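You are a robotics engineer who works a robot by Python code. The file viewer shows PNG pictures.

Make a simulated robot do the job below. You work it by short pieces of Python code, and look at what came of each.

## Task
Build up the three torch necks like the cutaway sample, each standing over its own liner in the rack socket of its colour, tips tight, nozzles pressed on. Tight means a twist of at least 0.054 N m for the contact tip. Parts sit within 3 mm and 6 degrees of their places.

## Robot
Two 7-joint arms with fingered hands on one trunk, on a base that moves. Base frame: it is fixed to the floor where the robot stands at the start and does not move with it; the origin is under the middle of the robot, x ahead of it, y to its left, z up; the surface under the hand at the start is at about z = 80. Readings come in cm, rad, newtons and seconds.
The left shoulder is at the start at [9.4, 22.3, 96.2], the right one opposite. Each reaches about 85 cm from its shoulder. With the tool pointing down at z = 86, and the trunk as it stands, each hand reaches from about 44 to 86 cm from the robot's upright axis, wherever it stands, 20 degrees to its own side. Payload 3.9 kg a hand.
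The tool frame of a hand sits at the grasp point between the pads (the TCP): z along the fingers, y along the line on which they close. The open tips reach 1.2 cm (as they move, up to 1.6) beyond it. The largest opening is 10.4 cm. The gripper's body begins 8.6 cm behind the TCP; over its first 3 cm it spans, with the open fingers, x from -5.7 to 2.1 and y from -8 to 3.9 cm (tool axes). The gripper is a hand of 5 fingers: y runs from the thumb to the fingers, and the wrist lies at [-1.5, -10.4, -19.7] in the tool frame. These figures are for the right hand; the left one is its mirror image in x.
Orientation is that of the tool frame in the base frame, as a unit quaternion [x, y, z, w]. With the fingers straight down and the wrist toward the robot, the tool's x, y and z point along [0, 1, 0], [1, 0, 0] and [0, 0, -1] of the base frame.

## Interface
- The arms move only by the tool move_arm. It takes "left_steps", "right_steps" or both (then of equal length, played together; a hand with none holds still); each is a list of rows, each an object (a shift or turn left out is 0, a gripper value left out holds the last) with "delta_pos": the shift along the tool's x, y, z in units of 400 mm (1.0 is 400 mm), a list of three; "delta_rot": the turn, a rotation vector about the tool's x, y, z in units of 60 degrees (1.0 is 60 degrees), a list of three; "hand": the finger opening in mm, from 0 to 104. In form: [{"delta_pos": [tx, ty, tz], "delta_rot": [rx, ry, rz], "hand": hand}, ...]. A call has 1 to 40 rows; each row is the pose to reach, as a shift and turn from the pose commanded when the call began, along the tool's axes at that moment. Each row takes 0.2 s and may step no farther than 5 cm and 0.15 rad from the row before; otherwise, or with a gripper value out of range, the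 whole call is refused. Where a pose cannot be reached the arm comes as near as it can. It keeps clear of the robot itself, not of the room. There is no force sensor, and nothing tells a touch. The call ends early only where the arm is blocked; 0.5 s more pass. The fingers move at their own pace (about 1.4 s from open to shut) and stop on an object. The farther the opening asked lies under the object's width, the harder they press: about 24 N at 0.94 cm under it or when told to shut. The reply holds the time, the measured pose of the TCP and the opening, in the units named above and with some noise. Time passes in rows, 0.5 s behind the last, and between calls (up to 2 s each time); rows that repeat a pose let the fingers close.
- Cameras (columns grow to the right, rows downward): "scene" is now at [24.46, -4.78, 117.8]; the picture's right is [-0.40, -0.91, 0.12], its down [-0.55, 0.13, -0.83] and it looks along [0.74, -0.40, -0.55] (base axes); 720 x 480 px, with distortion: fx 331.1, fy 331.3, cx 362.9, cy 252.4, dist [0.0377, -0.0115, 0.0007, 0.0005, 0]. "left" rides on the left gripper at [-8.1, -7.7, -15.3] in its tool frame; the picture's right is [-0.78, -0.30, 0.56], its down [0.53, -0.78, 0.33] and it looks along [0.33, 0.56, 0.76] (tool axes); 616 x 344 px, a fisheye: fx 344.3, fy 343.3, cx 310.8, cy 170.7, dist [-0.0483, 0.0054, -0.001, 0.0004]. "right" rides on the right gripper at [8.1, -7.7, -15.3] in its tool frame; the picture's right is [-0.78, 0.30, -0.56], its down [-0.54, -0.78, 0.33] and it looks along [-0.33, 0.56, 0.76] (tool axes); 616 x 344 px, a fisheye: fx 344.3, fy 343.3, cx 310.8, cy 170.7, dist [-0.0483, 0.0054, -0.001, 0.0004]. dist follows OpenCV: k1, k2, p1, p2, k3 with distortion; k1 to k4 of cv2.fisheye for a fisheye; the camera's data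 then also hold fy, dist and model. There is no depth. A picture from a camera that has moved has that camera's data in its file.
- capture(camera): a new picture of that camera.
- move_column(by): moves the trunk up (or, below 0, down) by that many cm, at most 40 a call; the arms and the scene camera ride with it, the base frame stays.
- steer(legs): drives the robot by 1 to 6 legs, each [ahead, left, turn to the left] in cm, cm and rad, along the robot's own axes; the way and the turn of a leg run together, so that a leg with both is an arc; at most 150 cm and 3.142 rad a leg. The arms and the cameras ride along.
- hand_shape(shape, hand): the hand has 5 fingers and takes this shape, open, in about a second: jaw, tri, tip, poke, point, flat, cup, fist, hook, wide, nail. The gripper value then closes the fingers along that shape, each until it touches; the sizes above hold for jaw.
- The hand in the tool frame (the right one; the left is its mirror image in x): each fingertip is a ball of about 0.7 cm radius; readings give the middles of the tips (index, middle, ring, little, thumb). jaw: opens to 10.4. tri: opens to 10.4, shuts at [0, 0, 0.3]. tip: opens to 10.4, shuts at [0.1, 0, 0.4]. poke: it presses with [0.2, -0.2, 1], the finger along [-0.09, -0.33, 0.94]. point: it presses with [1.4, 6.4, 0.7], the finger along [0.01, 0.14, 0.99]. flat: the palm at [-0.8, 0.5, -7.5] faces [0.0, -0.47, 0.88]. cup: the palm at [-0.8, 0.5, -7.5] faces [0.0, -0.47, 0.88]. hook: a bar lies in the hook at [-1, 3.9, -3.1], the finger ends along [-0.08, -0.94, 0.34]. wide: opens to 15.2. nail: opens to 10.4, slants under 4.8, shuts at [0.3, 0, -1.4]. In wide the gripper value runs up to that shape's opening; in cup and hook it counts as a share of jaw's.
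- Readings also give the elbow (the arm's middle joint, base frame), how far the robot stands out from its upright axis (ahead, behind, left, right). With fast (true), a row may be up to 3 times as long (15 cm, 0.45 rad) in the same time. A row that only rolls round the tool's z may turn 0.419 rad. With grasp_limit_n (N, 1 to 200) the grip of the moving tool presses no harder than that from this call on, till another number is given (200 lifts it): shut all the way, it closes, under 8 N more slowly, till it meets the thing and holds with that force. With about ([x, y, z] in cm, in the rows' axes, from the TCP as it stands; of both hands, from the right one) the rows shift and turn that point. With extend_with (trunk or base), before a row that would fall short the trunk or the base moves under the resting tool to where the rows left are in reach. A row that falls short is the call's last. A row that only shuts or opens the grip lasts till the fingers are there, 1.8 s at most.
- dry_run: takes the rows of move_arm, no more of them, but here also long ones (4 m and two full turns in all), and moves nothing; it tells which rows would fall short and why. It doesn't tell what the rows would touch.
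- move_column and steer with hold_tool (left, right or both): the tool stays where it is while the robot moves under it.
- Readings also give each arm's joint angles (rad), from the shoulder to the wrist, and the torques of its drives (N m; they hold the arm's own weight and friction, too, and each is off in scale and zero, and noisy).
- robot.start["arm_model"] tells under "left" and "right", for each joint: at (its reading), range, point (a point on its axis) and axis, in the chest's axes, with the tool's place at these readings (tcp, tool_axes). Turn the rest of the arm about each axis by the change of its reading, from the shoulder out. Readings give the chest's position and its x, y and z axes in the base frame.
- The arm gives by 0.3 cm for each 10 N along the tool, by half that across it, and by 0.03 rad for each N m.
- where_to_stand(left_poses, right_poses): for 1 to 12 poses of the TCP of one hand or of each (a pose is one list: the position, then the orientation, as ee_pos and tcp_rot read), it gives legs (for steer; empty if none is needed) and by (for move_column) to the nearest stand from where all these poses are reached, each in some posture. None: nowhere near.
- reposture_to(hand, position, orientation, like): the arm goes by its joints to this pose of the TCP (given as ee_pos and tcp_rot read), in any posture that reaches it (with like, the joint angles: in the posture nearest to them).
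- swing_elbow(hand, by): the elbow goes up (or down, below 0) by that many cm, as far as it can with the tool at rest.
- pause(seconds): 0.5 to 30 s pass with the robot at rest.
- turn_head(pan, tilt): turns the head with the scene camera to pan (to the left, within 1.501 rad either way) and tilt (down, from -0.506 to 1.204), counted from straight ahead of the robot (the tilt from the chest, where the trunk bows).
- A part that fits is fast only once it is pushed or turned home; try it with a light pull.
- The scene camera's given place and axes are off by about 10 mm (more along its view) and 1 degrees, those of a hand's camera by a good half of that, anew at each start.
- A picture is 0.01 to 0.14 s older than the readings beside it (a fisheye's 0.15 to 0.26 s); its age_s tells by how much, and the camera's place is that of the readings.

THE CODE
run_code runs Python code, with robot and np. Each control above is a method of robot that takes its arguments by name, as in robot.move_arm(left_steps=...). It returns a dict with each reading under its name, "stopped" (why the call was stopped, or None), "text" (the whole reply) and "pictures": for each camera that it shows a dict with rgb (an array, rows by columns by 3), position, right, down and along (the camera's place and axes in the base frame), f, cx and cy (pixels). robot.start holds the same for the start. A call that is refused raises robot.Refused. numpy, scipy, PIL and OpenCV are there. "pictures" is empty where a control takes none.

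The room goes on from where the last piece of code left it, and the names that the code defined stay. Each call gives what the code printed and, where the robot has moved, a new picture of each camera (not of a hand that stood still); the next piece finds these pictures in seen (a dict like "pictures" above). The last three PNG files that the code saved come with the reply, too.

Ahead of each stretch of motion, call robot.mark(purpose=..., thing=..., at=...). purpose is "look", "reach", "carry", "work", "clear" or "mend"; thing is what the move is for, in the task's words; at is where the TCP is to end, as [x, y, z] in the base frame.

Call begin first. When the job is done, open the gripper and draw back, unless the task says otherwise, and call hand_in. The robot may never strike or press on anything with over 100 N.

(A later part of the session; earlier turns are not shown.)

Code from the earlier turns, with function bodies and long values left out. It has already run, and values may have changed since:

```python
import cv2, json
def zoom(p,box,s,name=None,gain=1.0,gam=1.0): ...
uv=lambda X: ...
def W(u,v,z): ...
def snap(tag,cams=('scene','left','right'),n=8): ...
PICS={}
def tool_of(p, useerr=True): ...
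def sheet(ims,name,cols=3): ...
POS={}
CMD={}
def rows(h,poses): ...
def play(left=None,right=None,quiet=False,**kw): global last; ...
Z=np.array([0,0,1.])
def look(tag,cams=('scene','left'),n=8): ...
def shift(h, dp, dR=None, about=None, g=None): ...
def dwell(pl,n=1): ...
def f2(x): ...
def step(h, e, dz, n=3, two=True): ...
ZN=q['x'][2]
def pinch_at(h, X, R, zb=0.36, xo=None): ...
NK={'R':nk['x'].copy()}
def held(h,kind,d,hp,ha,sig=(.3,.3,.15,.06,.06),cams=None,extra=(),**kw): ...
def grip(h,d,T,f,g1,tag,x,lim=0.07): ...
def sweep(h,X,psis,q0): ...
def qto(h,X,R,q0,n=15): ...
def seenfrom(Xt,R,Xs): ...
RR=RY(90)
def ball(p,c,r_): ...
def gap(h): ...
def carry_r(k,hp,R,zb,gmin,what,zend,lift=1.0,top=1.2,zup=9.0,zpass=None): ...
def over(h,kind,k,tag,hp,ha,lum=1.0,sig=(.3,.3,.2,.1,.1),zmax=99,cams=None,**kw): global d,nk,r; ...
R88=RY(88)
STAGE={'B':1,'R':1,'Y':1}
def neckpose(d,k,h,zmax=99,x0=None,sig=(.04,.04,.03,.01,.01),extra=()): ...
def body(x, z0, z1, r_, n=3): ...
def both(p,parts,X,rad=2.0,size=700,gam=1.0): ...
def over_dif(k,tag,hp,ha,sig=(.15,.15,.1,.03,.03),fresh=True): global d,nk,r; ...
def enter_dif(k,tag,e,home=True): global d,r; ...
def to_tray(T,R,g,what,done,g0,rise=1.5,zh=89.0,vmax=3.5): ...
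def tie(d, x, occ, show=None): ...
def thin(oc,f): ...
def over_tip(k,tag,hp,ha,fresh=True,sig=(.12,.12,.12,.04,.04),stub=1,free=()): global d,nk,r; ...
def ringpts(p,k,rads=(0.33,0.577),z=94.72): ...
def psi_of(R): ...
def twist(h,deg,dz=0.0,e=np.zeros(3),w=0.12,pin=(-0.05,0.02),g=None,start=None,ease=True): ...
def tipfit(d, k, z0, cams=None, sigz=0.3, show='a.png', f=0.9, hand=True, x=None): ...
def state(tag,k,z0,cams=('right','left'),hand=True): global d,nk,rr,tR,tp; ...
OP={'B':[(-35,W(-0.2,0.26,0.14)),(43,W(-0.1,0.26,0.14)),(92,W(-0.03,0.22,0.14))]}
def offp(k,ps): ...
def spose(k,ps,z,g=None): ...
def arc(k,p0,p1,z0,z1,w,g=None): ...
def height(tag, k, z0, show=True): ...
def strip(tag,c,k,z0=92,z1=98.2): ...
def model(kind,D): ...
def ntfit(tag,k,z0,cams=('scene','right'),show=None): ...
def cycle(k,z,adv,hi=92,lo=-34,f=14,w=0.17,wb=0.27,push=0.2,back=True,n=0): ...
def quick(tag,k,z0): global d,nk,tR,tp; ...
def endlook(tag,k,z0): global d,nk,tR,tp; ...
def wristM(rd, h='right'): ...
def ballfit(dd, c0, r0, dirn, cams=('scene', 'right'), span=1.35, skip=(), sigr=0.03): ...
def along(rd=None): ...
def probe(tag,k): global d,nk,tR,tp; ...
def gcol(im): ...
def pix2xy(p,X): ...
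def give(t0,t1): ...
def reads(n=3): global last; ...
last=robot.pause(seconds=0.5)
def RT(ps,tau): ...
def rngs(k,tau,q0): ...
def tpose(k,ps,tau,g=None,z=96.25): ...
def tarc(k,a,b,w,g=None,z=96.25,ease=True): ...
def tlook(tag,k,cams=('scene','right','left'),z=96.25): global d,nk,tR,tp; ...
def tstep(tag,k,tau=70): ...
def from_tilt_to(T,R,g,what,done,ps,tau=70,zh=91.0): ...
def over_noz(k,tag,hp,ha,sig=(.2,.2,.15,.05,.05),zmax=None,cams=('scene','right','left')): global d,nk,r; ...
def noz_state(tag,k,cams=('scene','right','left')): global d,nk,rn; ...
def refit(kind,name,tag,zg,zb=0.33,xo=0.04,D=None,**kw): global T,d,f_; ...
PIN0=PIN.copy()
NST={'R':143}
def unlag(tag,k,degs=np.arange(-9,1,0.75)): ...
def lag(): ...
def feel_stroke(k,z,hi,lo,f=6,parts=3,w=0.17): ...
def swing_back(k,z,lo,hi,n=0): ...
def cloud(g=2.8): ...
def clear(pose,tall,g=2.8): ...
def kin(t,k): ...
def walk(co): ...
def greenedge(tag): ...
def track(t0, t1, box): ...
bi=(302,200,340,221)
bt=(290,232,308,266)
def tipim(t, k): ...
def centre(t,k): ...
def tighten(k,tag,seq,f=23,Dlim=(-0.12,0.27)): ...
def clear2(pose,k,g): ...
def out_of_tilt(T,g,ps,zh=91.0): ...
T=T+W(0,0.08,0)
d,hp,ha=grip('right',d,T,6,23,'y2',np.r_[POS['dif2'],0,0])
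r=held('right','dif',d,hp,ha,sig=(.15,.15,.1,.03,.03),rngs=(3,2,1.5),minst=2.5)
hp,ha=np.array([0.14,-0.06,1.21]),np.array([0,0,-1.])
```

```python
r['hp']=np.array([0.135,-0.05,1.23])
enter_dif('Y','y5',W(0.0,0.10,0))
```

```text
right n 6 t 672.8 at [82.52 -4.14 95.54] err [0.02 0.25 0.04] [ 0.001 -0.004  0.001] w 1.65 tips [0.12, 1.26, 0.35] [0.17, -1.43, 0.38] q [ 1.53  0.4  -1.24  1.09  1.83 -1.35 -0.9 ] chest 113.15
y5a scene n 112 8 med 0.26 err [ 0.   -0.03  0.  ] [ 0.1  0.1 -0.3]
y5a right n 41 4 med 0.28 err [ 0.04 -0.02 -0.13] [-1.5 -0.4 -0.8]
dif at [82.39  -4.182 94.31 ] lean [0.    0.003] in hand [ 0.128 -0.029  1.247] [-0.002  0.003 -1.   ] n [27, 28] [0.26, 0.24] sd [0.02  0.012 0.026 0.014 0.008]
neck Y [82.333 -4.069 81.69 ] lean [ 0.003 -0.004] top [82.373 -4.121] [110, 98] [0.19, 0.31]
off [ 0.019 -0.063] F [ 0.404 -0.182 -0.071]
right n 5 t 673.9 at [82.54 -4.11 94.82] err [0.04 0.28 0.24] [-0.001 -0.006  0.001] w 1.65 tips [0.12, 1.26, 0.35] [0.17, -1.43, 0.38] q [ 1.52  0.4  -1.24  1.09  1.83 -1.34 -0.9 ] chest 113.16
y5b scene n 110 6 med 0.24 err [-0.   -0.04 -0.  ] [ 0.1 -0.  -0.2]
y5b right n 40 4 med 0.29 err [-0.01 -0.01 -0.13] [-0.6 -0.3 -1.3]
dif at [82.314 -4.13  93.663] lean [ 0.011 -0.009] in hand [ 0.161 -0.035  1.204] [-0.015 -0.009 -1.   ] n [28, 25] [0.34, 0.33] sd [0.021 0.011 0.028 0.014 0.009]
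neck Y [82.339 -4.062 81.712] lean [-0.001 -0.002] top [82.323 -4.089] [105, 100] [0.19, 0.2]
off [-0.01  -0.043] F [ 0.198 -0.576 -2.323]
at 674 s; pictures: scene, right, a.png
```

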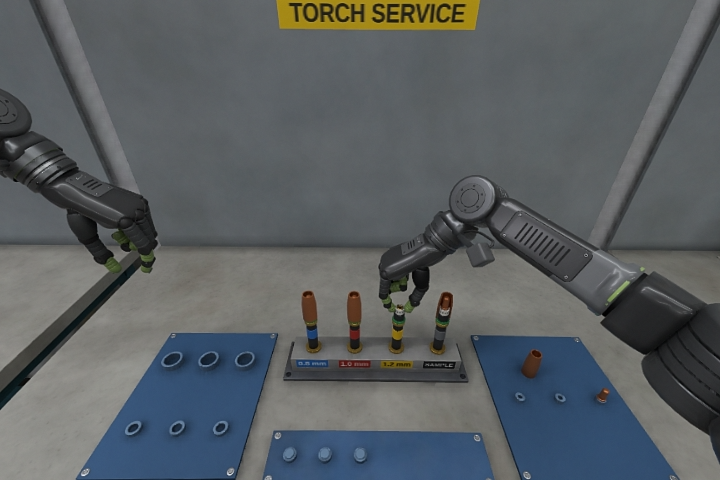

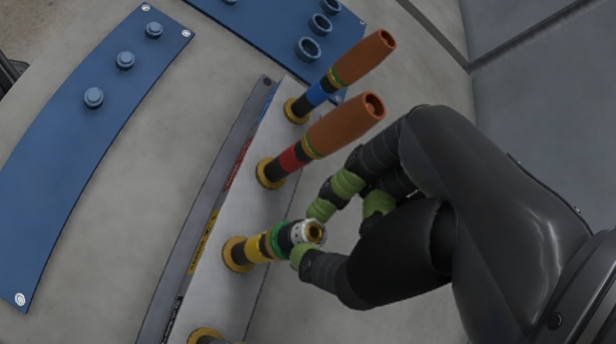

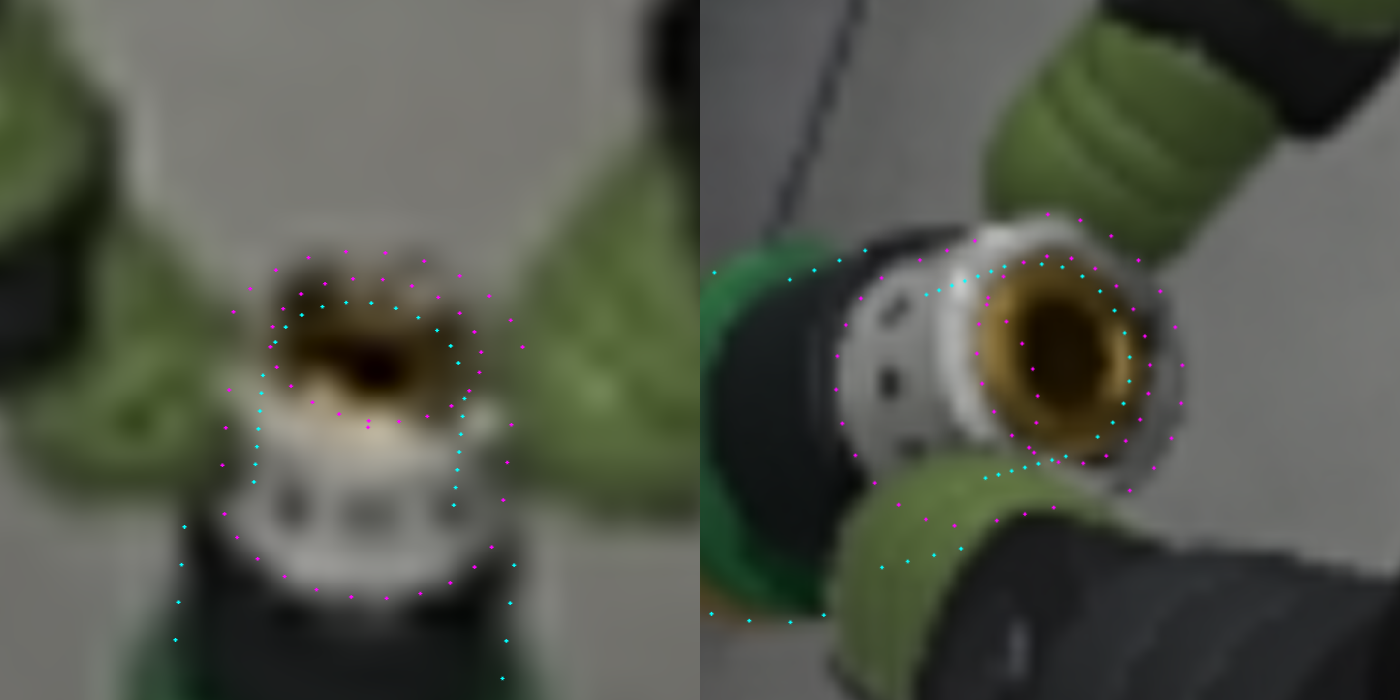

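```python
STAGE['Y']=2;NK['Y']=np.r_[W(82.32,-4.07,81.71),0,0]
T=pinch_at('right',POS['tip2']+2.35*Z,RR,0.33,0.04)
to_tray(T,RR,22,'contact tip for the yellow neck','gas diffuser on the yellow neck',28,rise=2.4,zh=89.5)
refit('tip','tip2','z1',2.35,zmin=1.15)
```

```text
right n 22 t 680.8 at [ 74.5  -39.46  83.  ] err [0.02 0.38 0.02] [-0.002 -0.002  0.001] w 2.24 tips [-0.05, 1.82, 0.35] [0.03, -1.94, 0.33] q [ 1.22  1.   -1.14  0.98  1.99 -1.54 -1.66] chest 113.23
z1 scene n 105 8 med 0.20 err [-0.01 -0.02 -0.01] [-0.  -0.2 -0.5]
z1 right n 30 1 med 0.37 err [0.05 0.06 0.06] [ 1.8 -1.  -0.9]
tip2 [ 74.238 -39.574  80.478] was [ 74.347 -39.624  80.48 ] [32, 33] [0.1, 0.2] tcp [ 74.47  -39.657  82.983] off [-0.017  0.187  0.003]
correction [-0.192  0.083  0.177]
at 681 s; pictures: scene, right, a.png
```

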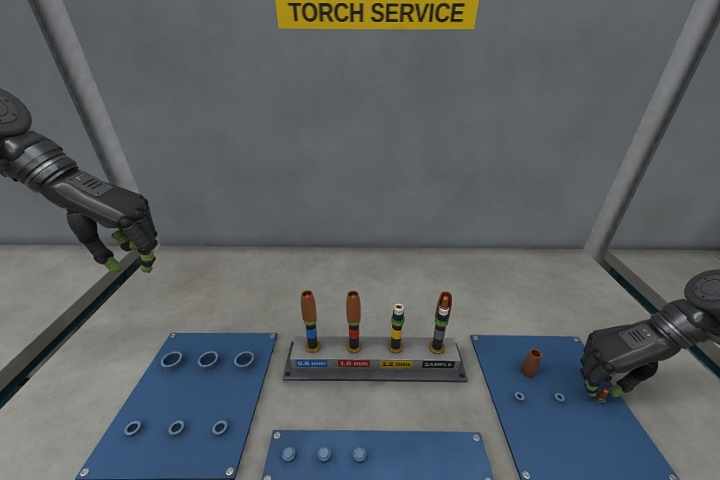

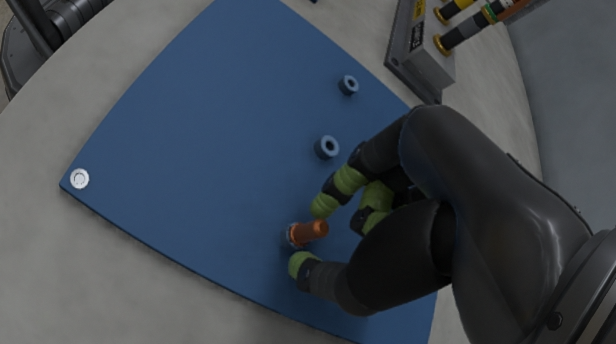

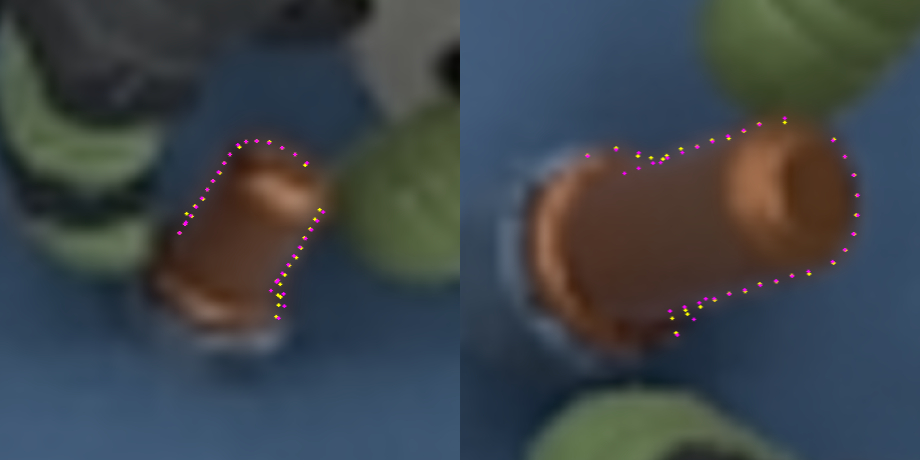

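```python
d,hp,ha=grip('right',d,T,10,18,'z2',np.r_[POS['tip2'],0,0])
r=held('right','tip',d,hp,ha,sig=(.12,.12,.08,.03,.03),rngs=(3,2,1.5),zmin=1.15);print(gap('right'));sheet(r['ims'],'a.png',2)
```

```text
right n 2 t 682.6 at [ 74.3  -39.49  83.19] err [0.   0.27 0.03] [-0.002 -0.002  0.001] w 0.88 tips [0.11, 0.8, 0.4] [-0.05, -1.27, 0.14] q [ 1.22  1.   -1.14  1.    1.99 -1.54 -1.65] chest 113.23
z2 scene n 104 8 med 0.24 err [-0.   -0.03 -0.  ] [ 0.1 -0.1 -0.3]
z2 right n 31 1 med 0.28 err [ 0.07  0.03 -0.06] [ 0.4 -0.4 -1.3]
in hand [ 0.088 -0.091  2.684] [-0.003  0.001 -1.   ] [0.11, 0.8, 0.4] [-0.05, -1.27, 0.14]
tip at [ 74.228 -39.654  80.493] lean [0.029 0.006] in hand [ 0.098 -0.172  2.671] [-0.032  0.008 -0.999] n [9, 8] [0.27, 0.13] sd [0.038 0.024 0.032 0.014 0.02 ]
2.0700000000000003
at 683 s; pictures: scene, right, a.png
```

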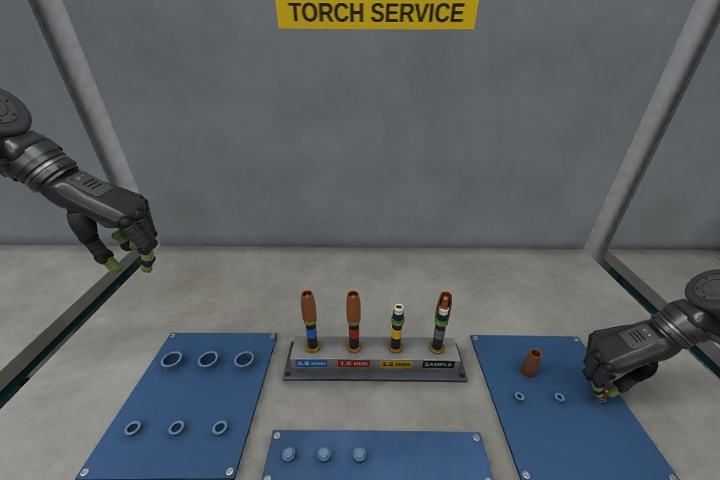

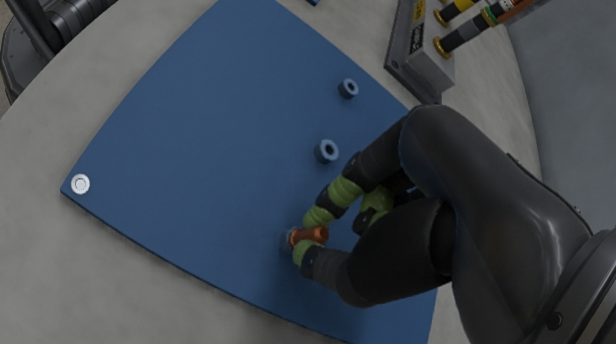

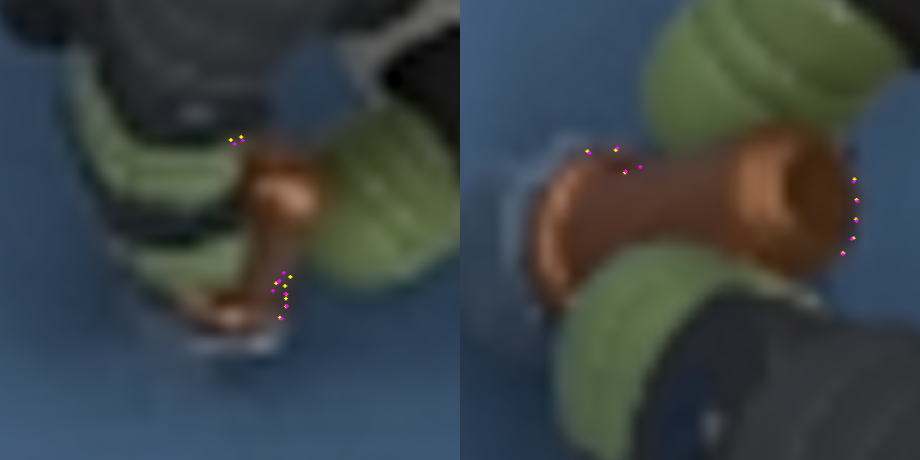

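```python
hp,ha=np.array([0.0,-0.12,2.68]),np.array([0,0,-1.])
if carry_r('Y',hp,R88,95.0,1.7,'contact tip for the yellow neck',94.3,lift=2.2,top=1.0,zup=9):
    rd0=last;over_tip('Y','z3',hp,ha)
```

```text
right n 4 t 683.8 at [ 74.21 -39.45  85.34] err [-0.09  0.31 -0.02] [-0.002 -0.002  0.001] w 0.88 tips [0.11, 0.8, 0.4] [-0.05, -1.27, 0.14] q [ 1.25  1.02 -1.13  1.03  1.99 -1.57 -1.61] chest 113.23
right n 22 t 688.9 at [82.56 -3.9  97.67] err [0.14 0.33 0.16] [ 0.001 -0.006  0.005] w 0.78 tips [0.12, 0.91, 0.46] [-0.05, -1.27, 0.14] q [ 1.55  0.39 -1.21  1.08  1.83 -1.39 -0.88] chest 113.26
z3 scene n 110 8 med 0.27 err [ 0.01 -0.03 -0.  ] [ 0.1  0.1 -0.3]
z3 right n 42 3 med 0.32 err [ 0.05  0.17 -0.06] [ 0.7 -0.1 -0.9]
neck Y [82.325 -4.081 81.687] lean [-0.001 -0.   ] top [82.317 -4.087] [109, 101] [0.18, 0.22]
tie scene [ 0.029 -0.01   0.061] [37] [0.2]
tie right [-0.023 -0.007  0.018] [49] [0.34]
tip [82.43  -4.145 94.937] lean [0.013 0.032] hand [-0.001 -0.231  2.718] [-0.017  0.033 -0.999] [45, 37] [0.27, 0.36] [0.014 0.009 0.019 0.005 0.005] {} 
off [ 0.114 -0.054] F [0. 0. 0.]
at 689 s; pictures: scene, right, a.png
```

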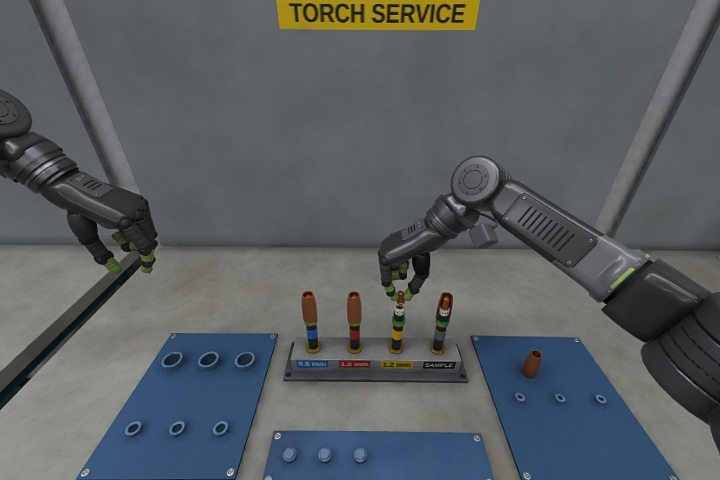

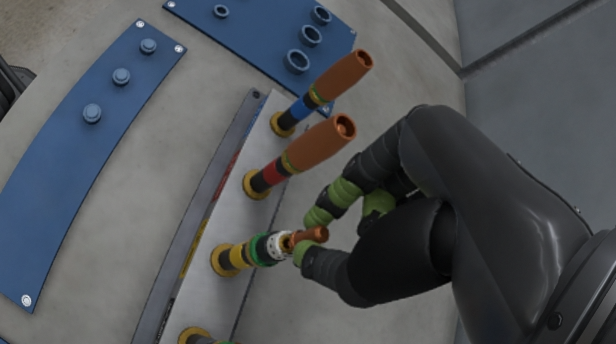

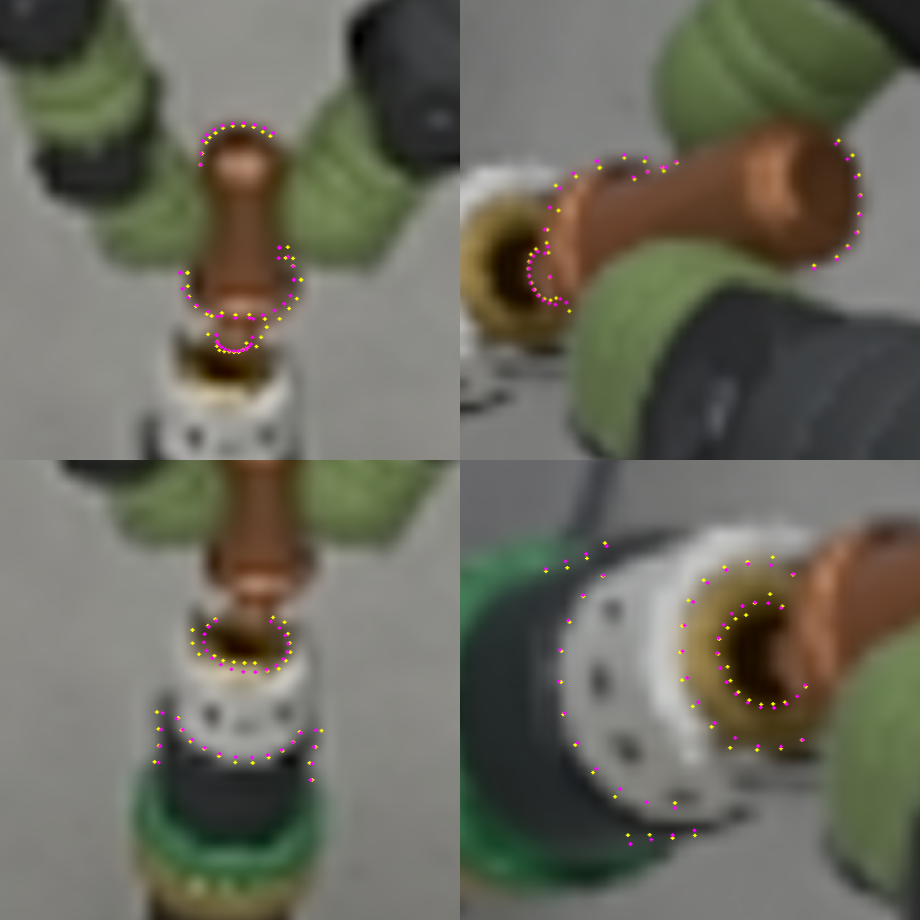

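```python
hp,ha=r['hp'],r['ha'];e=W(-0.11,0.06,0)
play(right=dwell([shift('right',e-0.05*Z),shift('right',e-0.2*Z),shift('right',e-0.4*Z),shift('right',e-0.66*Z)],3))
over_tip('Y','z4',hp,ha,stub=0)
```

```text
right n 7 t 690.4 at [82.16 -3.8  96.89] err [-0.16  0.37  0.04] [ 0.001 -0.006  0.003] w 0.79 tips [0.19, 0.83, 0.38] [-0.05, -1.27, 0.14] q [ 1.55  0.4  -1.23  1.1   1.84 -1.37 -0.88] chest 113.28
z4 scene n 109 8 med 0.28 err [ 0.01 -0.03 -0.01] [ 0.1  0.1 -0.4]
z4 right n 43 3 med 0.27 err [ 0.05 -0.01  0.02] [ 0.4 -0.6 -1.4]
neck Y [82.315 -4.075 81.723] lean [-0.005 -0.   ] top [82.249 -4.082] [107, 100] [0.11, 0.29]
tie scene [0.029 0.013 0.036] [26] [0.1]
tie right [-0.018 -0.012  0.03 ] [27] [0.38]
tip [82.155 -4.123 94.29 ] lean [0.049 0.025] hand [ 0.066 -0.215  2.711] [-0.051  0.028 -0.998] [27, 22] [0.13, 0.19] [0.026 0.014 0.023 0.007 0.011] {} 
off [-0.089 -0.038] F [-0.269  0.259 -2.079]
at 690 s; pictures: scene, right, a.png
```

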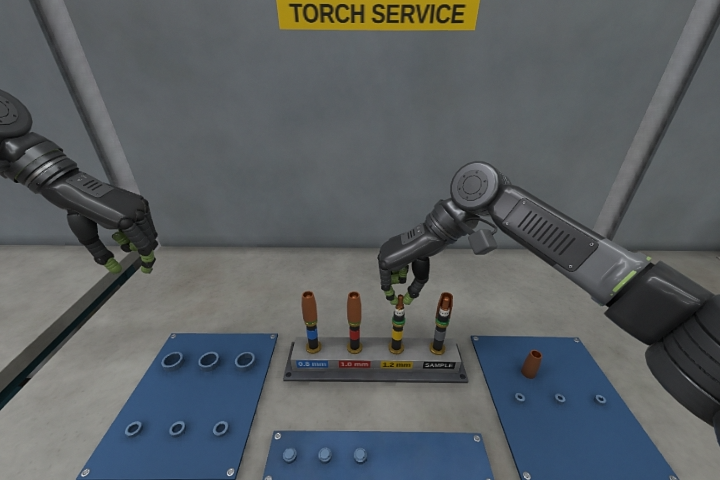

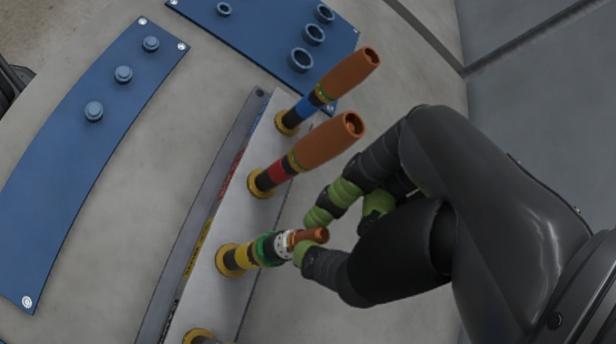

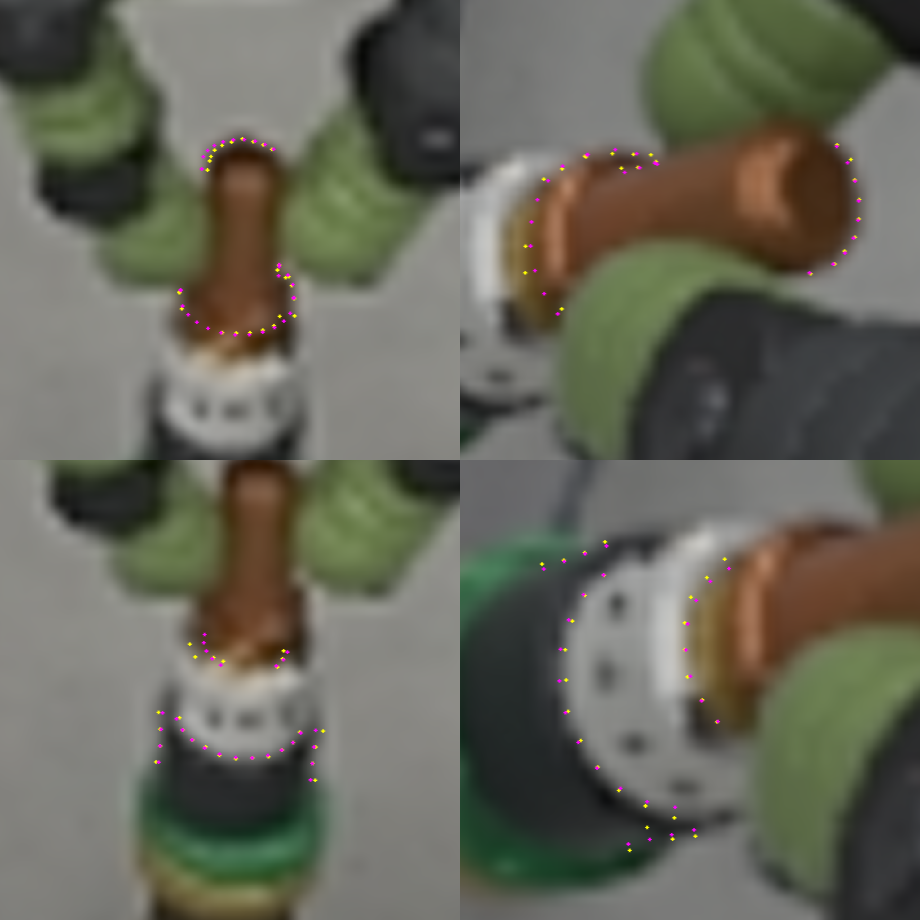

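```python
OP['Y']=[(-55,W(-0.14,0.23,0.2)),(43,W(-0.1,0.27,0.15)),(110,W(-0.08,0.31,0.12))]
PIN=np.array([-0.01,-0.12,0]);pl=arc('Y',88,-55,96.86,96.72,0.15);print(uv(spose('Y',88,96.86)[0]-CMD['right'][0]));PIN=PIN0
t_=robot.dry_run(right_steps=rows('right',pl))['text'];print(t_)
if t_.startswith('every row is in reach'):
    robot.mark(purpose="work",thing="screw the contact tip into the yellow neck",at=list(pl[-1][0]))
    play(right=dwell(pl,2),fast=True,grasp_limit_n=10)
    d=look('z5',('scene','right'));tp,tR=tool_of(d['right']);print('tcp',uv(tp),'off',uv(tp-CMD['right'][0]),psi_of(tR))
    nk=ntfit('z5','Y',94.27,show='a.png')
```

```text
[ 0.087 -0.077 -0.12 ]
every row is in reach
right fingertips at the last pose, as now bent (base frame): [[74.1, -37.7, 96.2], [73.0, -36.8, 102.3], [71.3, -36.9, 103.0], [70.2, -37.1, 103.6], [73.6, -35.8, 96.4]]
right n 20 t 694.5 at [82.52 -4.17 96.88] err [-0.02  0.22  0.36] [-0.004 -0.    -0.001] w 0.68 tips [0.19, 0.83, 0.38] [-0.05, -1.27, 0.14] q [ 1.76  0.15 -1.62  1.27  1.1  -1.87  1.99] chest 113.13
z5 scene n 109 8 med 0.25 err [-0.01 -0.03 -0.01] [ 0.1 -0.2 -0.3]
z5 right n 22 3 med 0.31 err [-0.02  0.04 -0.05] [0.8 0.7 2.5]
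tcp [82.559 -4.165 96.833] off [0.022 0.228 0.313] -54.925391528023596
z5 neck [82.38  -4.065 81.666] lean [-0.001 -0.002] tip origin 94.332 [107, 109] [0.1, 0.21]
at 695 s; pictures: scene, right, a.png
```

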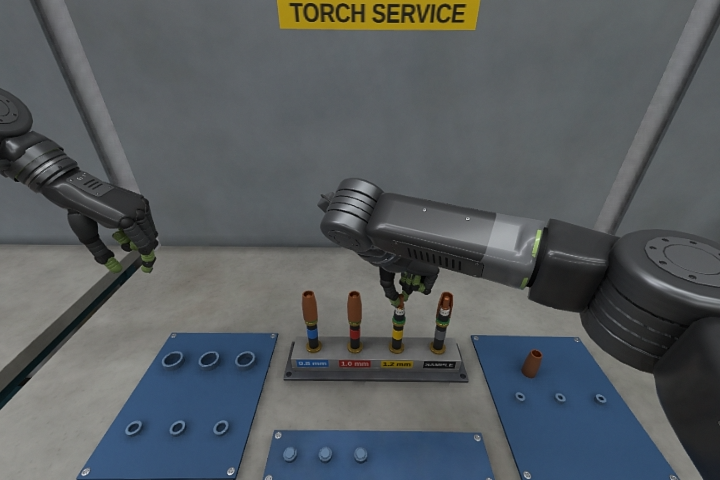

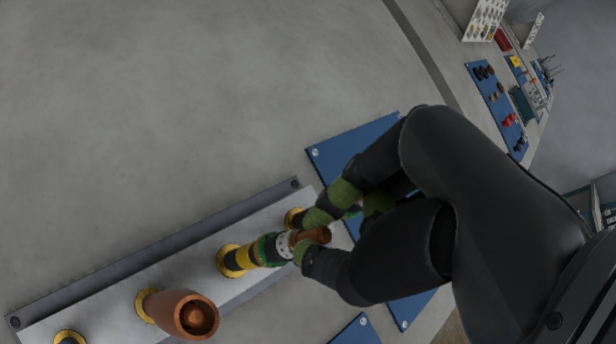

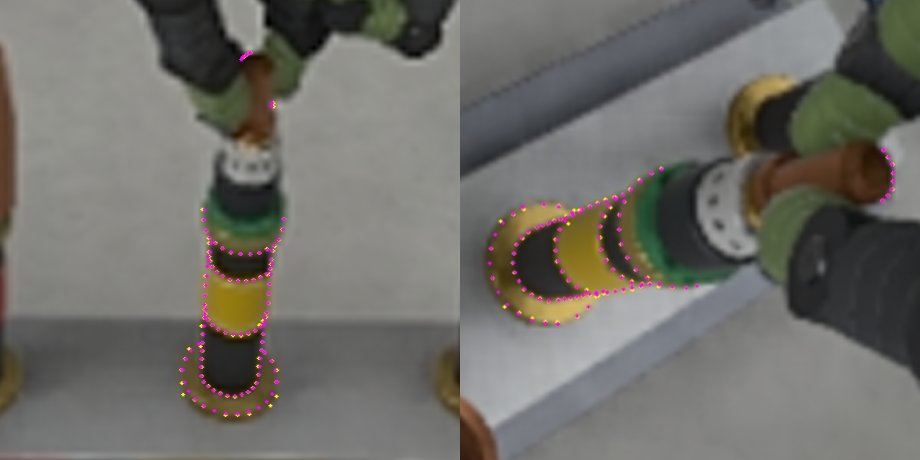

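```python
NST['Y']=143
pl=[shift('right',0.05*Z,g=20)]+arc('Y',-55,105,96.8,96.88,0.27,20)
play(right=dwell(pl,2),fast=True)
z_=quick('z6','Y',94.3);sheet(nk['ims'],'a.png',2)
```

```text
right n 15 t 698.7 at [82.34 -4.07 96.85] err [-0.09  0.3   0.09] [0.004 0.001 0.002] w 2.07 tips [0.0, 1.75, 0.39] [0.02, -1.82, 0.38] q [ 1.59  0.29 -1.27  0.84  1.96 -1.55 -1.25] chest 113.39
z6 scene n 109 7 med 0.27 err [ 0.01 -0.04  0.01] [ 0.2  0.2 -0.4]
z6 right n 48 4 med 0.27 err [ 0.04 -0.01 -0.17] [-1.9 -0.4 -2.1]
tcp [82.324 -4.131 96.844] off [-0.106  0.238  0.086]
z6 neck [82.334 -4.07  81.716] lean [0.001 0.001] tip origin 94.330 [147, 142] [0.19, 0.21]
at 699 s; pictures: scene, right, a.png
```

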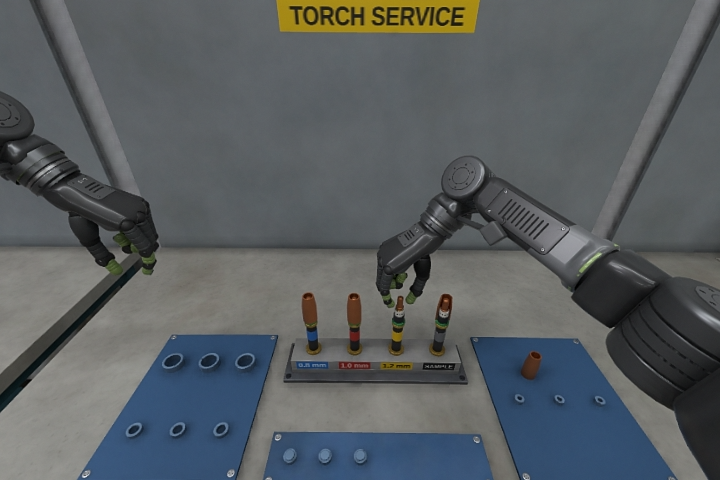

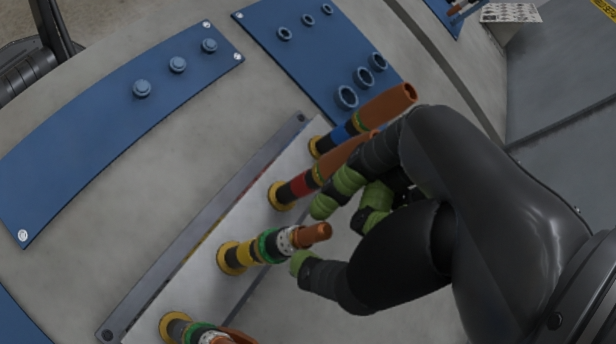

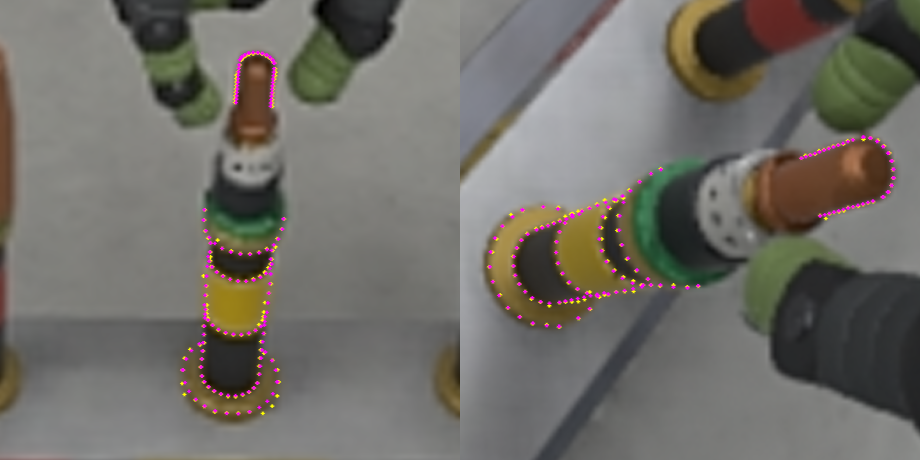

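```python
OP['Y']=[(-57,W(-0.06,0.23,0.22)),(43,W(-0.1,0.27,0.15)),(110,W(-0.09,0.28,0.11))];NK['Y']=np.r_[W(82.325,-4.07,81.71),0,0]
ADV=0.04;zt=94.31
for i in range(4):
    cycle('Y',zt+2.6,ADV,hi=105,lo=-55,f=10,w=0.19,wb=0.29,push=0.1,n=2 if i==3 else 0);zt-=ADV;NST['Y']+=160
    if last['stopped']: break
z_=quick('z7','Y',zt);sheet(nk['ims'],'a.png',2);print(zt)
for t in ('z6','z7'): print(t,[round(ntfit(t,'Y',94.2,cams=(c,))['D']['zt']+ZN,3) for c in ('scene','right')])
```

```text
right n 30 t 706.8 at [82.3  -4.06 96.8 ] err [-0.14  0.28  0.04] [0.004 0.001 0.002] w 2.18 tips [0.0, 1.75, 0.39] [0.02, -1.82, 0.38] q [ 1.62  0.3  -1.33  0.85  2.02 -1.52 -1.26] chest 113.09
right n 30 t 714.9 at [82.33 -4.06 96.84] err [-0.12  0.28  0.12] [0.005 0.004 0.002] w 1.94 tips [0.0, 1.75, 0.39] [-0.02, -1.73, 0.36] q [ 1.62  0.3  -1.35  0.85  2.04 -1.52 -1.26] chest 113.04
right n 30 t 722.6 at [82.33 -4.06 96.83] err [-0.11  0.28  0.15] [0.006 0.002 0.004] w 2.05 tips [0.0, 1.75, 0.39] [0.03, -1.8, 0.34] q [ 1.63  0.3  -1.36  0.85  2.05 -1.52 -1.26] chest 113.0
right n 32 t 731.1 at [82.39 -4.14 96.73] err [-0.05  0.2   0.09] [0.004 0.001 0.002] w 2.06 tips [0.04, 1.82, 0.47] [0.03, -1.8, 0.34] q [ 1.65  0.3  -1.4   0.86  2.08 -1.5  -1.27] chest 112.96
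z7 scene n 111 8 med 0.26 err [ 0.   -0.04 -0.01] [ 0.1 -0.2 -0.4]
z7 right n 47 4 med 0.28 err [-0.06  0.04 -0.04] [ 1.4 -1.   1.9]
tcp [82.301 -4.092 96.743] off [-0.144  0.249  0.106]
z7 neck [82.335 -4.035 81.705] lean [-0.001 -0.   ] tip origin 94.205 [143, 141] [0.19, 0.2]
94.14999999999998
z6 neck [82.307 -4.058 81.698] lean [ 0.008 -0.001] tip origin 94.252 [147] [0.11]
z6 neck [82.331 -4.077 81.779] lean [-0.001 -0.003] tip origin 94.350 [142] [0.2]
z6 [np.float64(94.252), np.float64(94.35)]
z7 neck [82.327 -4.031 81.707] lean [-0.001 -0.001] tip origin 94.161 [144] [0.11]
z7 neck [82.324 -4.049 81.776] lean [-0.001 -0.002] tip origin 94.196 [140] [0.2]
z7 [np.float64(94.161), np.float64(94.196)]
at 731 s; pictures: scene, a.png
```

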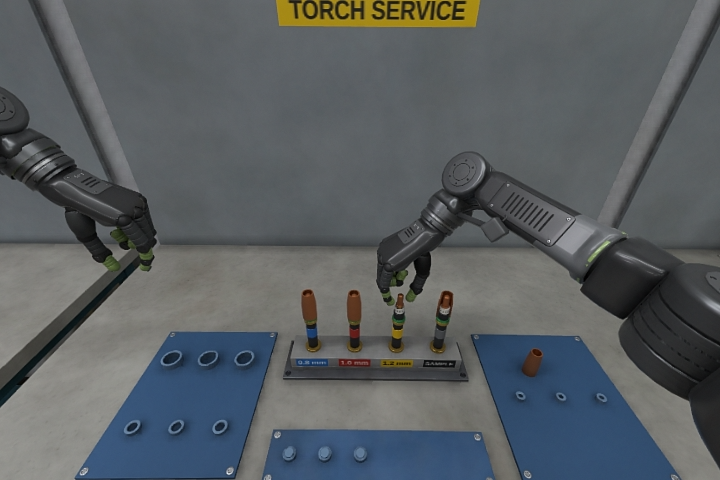

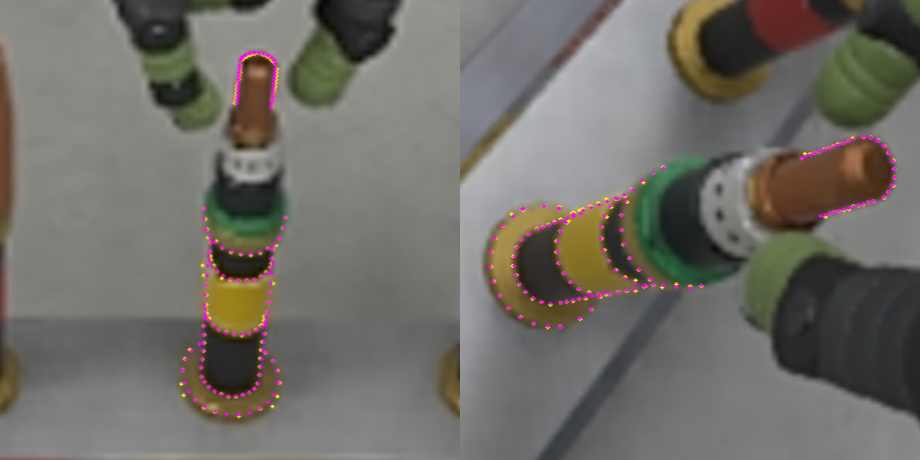

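```python
def cyc2(k,z,adv,h0,lo,h1,f=10,w=0.19,wb=0.29,push=0.1,n=0):
    zl=z-adv-push
    return dwell([spose(k,h0,z,0)]+arc(k,h0,lo,z-0.6*push,zl,w)+[spose(k,lo,zl),spose(k,lo,zl,20)]+arc(k,lo,h1,zl+0.5*push,z-adv,wb,20),n)
t_=robot.dry_run(right_steps=rows('right',cyc2('Y',zt+2.6,0.043,105,-60,112)))['text'];print(t_)
if t_.startswith('every row is in reach'):
    h0=105
    for i in range(3):
        play(right=cyc2('Y',zt+2.6,0.043,h0,-60,112,n=3 if i==2 else 0),fast=True,grasp_limit_n=10);zt-=0.043;NST['Y']+=h0+60;h0=112
        if last['stopped']: break
    z_=quick('z8','Y',zt);sheet(nk['ims'],'a.png',2);print(zt,NST)
    print([round(ntfit('z8','Y',94.05,cams=(c,))['D']['zt']+ZN,3) for c in ('scene','right')])
```

```text
every row is in reach
right fingertips at the last pose, as now bent (base frame): [[73.8, -35.1, 96.3], [74.7, -37.3, 101.4], [76.3, -37.6, 102.2], [77.5, -37.8, 102.9], [73.7, -38.7, 96.4]]
right n 32 t 739.6 at [82.43 -4.21 96.69] err [-0.02  0.12  0.09] [0.001 0.003 0.008] w 1.77 tips [0.1, 1.67, 0.43] [0.04, -1.73, 0.32] q [ 1.65  0.24 -1.41  0.72  2.1  -1.6  -1.43] chest 113.13
right n 32 t 747.9 at [82.23 -4.09 96.55] err [-0.21  0.25 -0.  ] [-0.001 -0.003  0.006] w 2.01 tips [0.1, 1.67, 0.43] [-0.02, -1.78, 0.35] q [ 1.66  0.24 -1.43  0.74  2.11 -1.59 -1.42] chest 113.1
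right n 35 t 756.2 at [82.52 -4.08 96.64] err [0.07 0.26 0.13] [0.001 0.003 0.004] w 2.2 tips [0.17, 1.7, 0.44] [-0.02, -1.78, 0.35] q [ 1.68  0.24 -1.47  0.72  2.15 -1.58 -1.44] chest 113.07
z8 scene n 111 7 med 0.28 err [ 0.   -0.03  0.01] [ 0.1  0.1 -0.2]
z8 right n 58 4 med 0.30 err [ 0.13  0.02 -0.03] [ 0.6 -2.2  1.8]
tcp [82.415 -4.058 96.679] off [-0.028  0.281  0.168]
z8 neck [82.351 -4.029 81.686] lean [0.    0.001] tip origin 94.037 [145, 141] [0.11, 0.2]
94.02099999999996 {'R': 1423, 'Y': 1292}
z8 neck [82.327 -4.02  81.71 ] lean [0.001 0.   ] tip origin 93.980 [145] [0.11]
z8 neck [82.344 -4.035 81.776] lean [-0.002 -0.005] tip origin 94.072 [140] [0.19]
[np.float64(93.98), np.float64(94.072)]
at 756 s; pictures: scene, right, a.png
```

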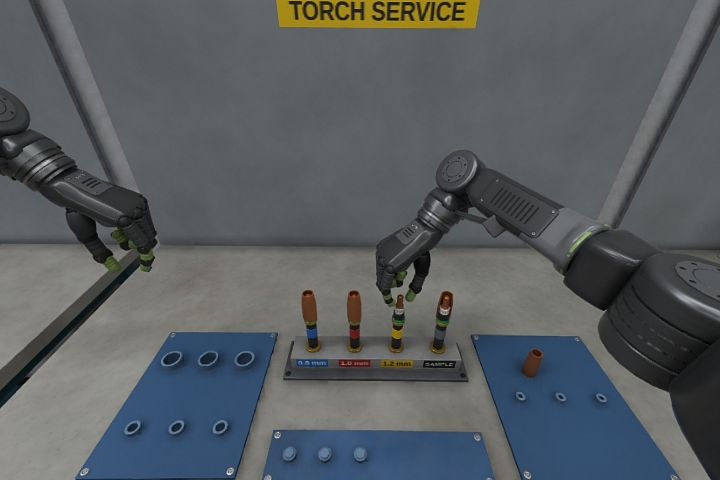

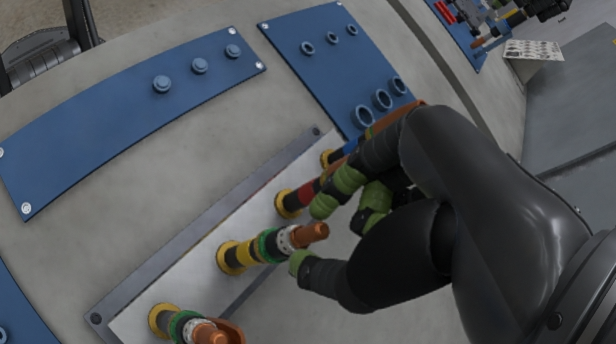

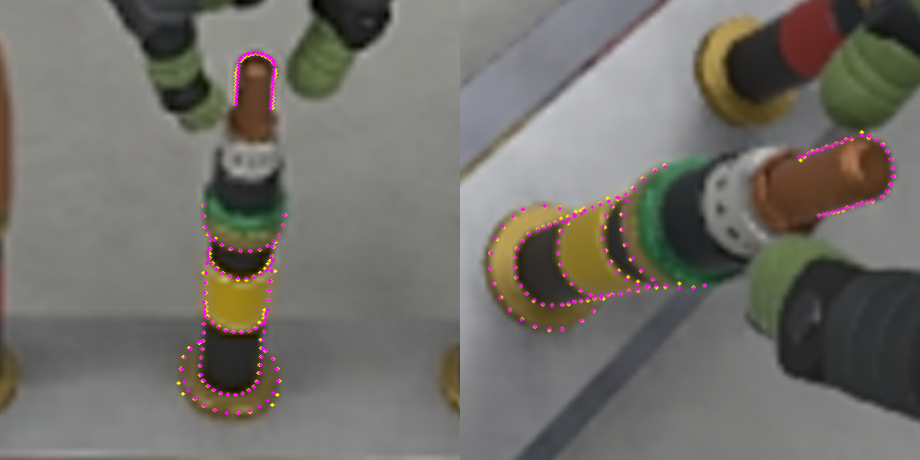

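```python
def feel2(k,z,seq,tag,f=6,w=0.17):
    for i in range(len(seq)-1):
        pl=([spose(k,seq[0],z,0)] if i==0 else [])+arc(k,seq[i],seq[i+1],z-0.08,z-0.1,w)
        play(right=pl,fast=True,grasp_limit_n=f,quiet=True);l,g_=lag();t=tag+'_%d'%i;snap(t,('right',),6)
        a=np.array(track(tag+'_0',t,bi)[:2],float);b=np.array(track(tag+'_0',t,bt)[:2],float);lv=(a-b)@np.array([-0.86,-0.51])/16
        print('psi %.0f lag %.2f seen %.2f gap %.2f'%(seq[i+1],l,lv,g_),a,b,last['time_s'])
        if l>0.4 or lv>0.17 or g_<1.85 or last['stopped']: return seq[i+1],True
    return seq[-1],False
ps,home=feel2('Y',96.62,[112,35,-5,-35,-60],'z9');print(ps,home)
sheet([cv2.resize(zoom(PICS[t]['right'],(272,185,362,275),4,gam=0.8),(360,360)) for t in PICS if t.startswith('z9_')],'a.png',4)
```

```text
psi 35 lag 0.23 seen 0.00 gap 1.91 [0. 0.] [0. 0.] 759.5
psi -5 lag 0.03 seen -0.11 gap 1.90 [0. 0.] [-1.625 -0.625] 761.1
psi -35 lag 0.15 seen -0.07 gap 1.95 [ 0.5   -0.125] [-1.125  0.5  ] 762.6
psi -60 lag 0.15 seen -0.04 gap 1.95 [ 0.5 -0.5] [-0.625  0.   ] 763.8
-60 False
at 764 s; pictures: scene, right, a.png
```

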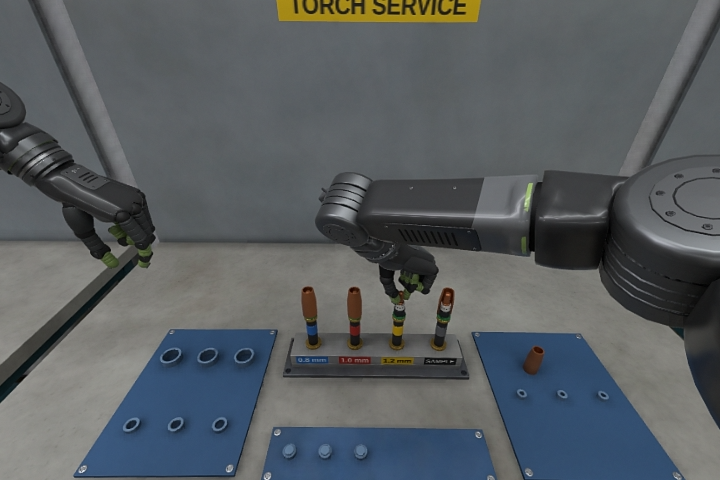

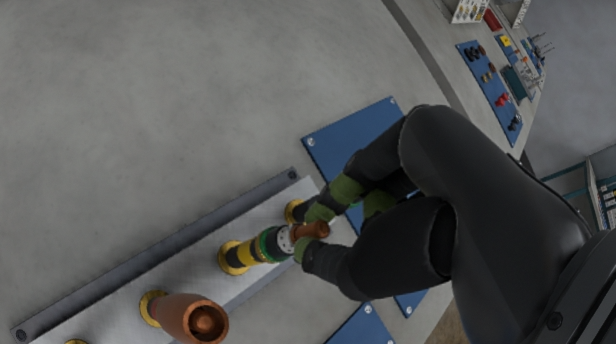

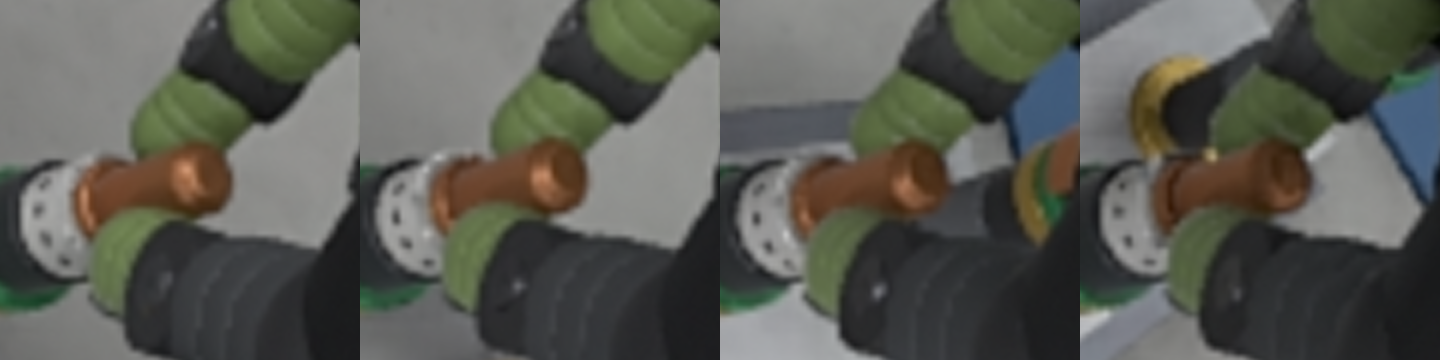

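```python
NST['Y']+=172
swing_back('Y',96.6,-60,85)
ps,home=feel2('Y',96.6,[85,70,48,26,4,-18,-40],'z10');print(ps,home)
sheet([cv2.resize(zoom(PICS[t]['right'],(272,185,362,275),4,gam=0.8),(360,360)) for t in PICS if t.startswith('z10_')],'a.png',4)
```

```text
psi 70 lag 0.21 seen 0.00 gap 2.00 [0. 0.] [0. 0.] 769.2
psi 48 lag 0.21 seen 0.01 gap 2.00 [ 0.125 -0.375] [ 0.5   -0.625] 770.5
psi 26 lag -0.08 seen -0.22 gap 2.04 [-0.375 -0.625] [-3. -3.] 771.8
psi 4 lag 0.11 seen 0.02 gap 1.73 [-1.125  0.75 ] [ 0.25 -1.  ] 773.1
4 True
at 773 s; pictures: scene, right, a.png
```

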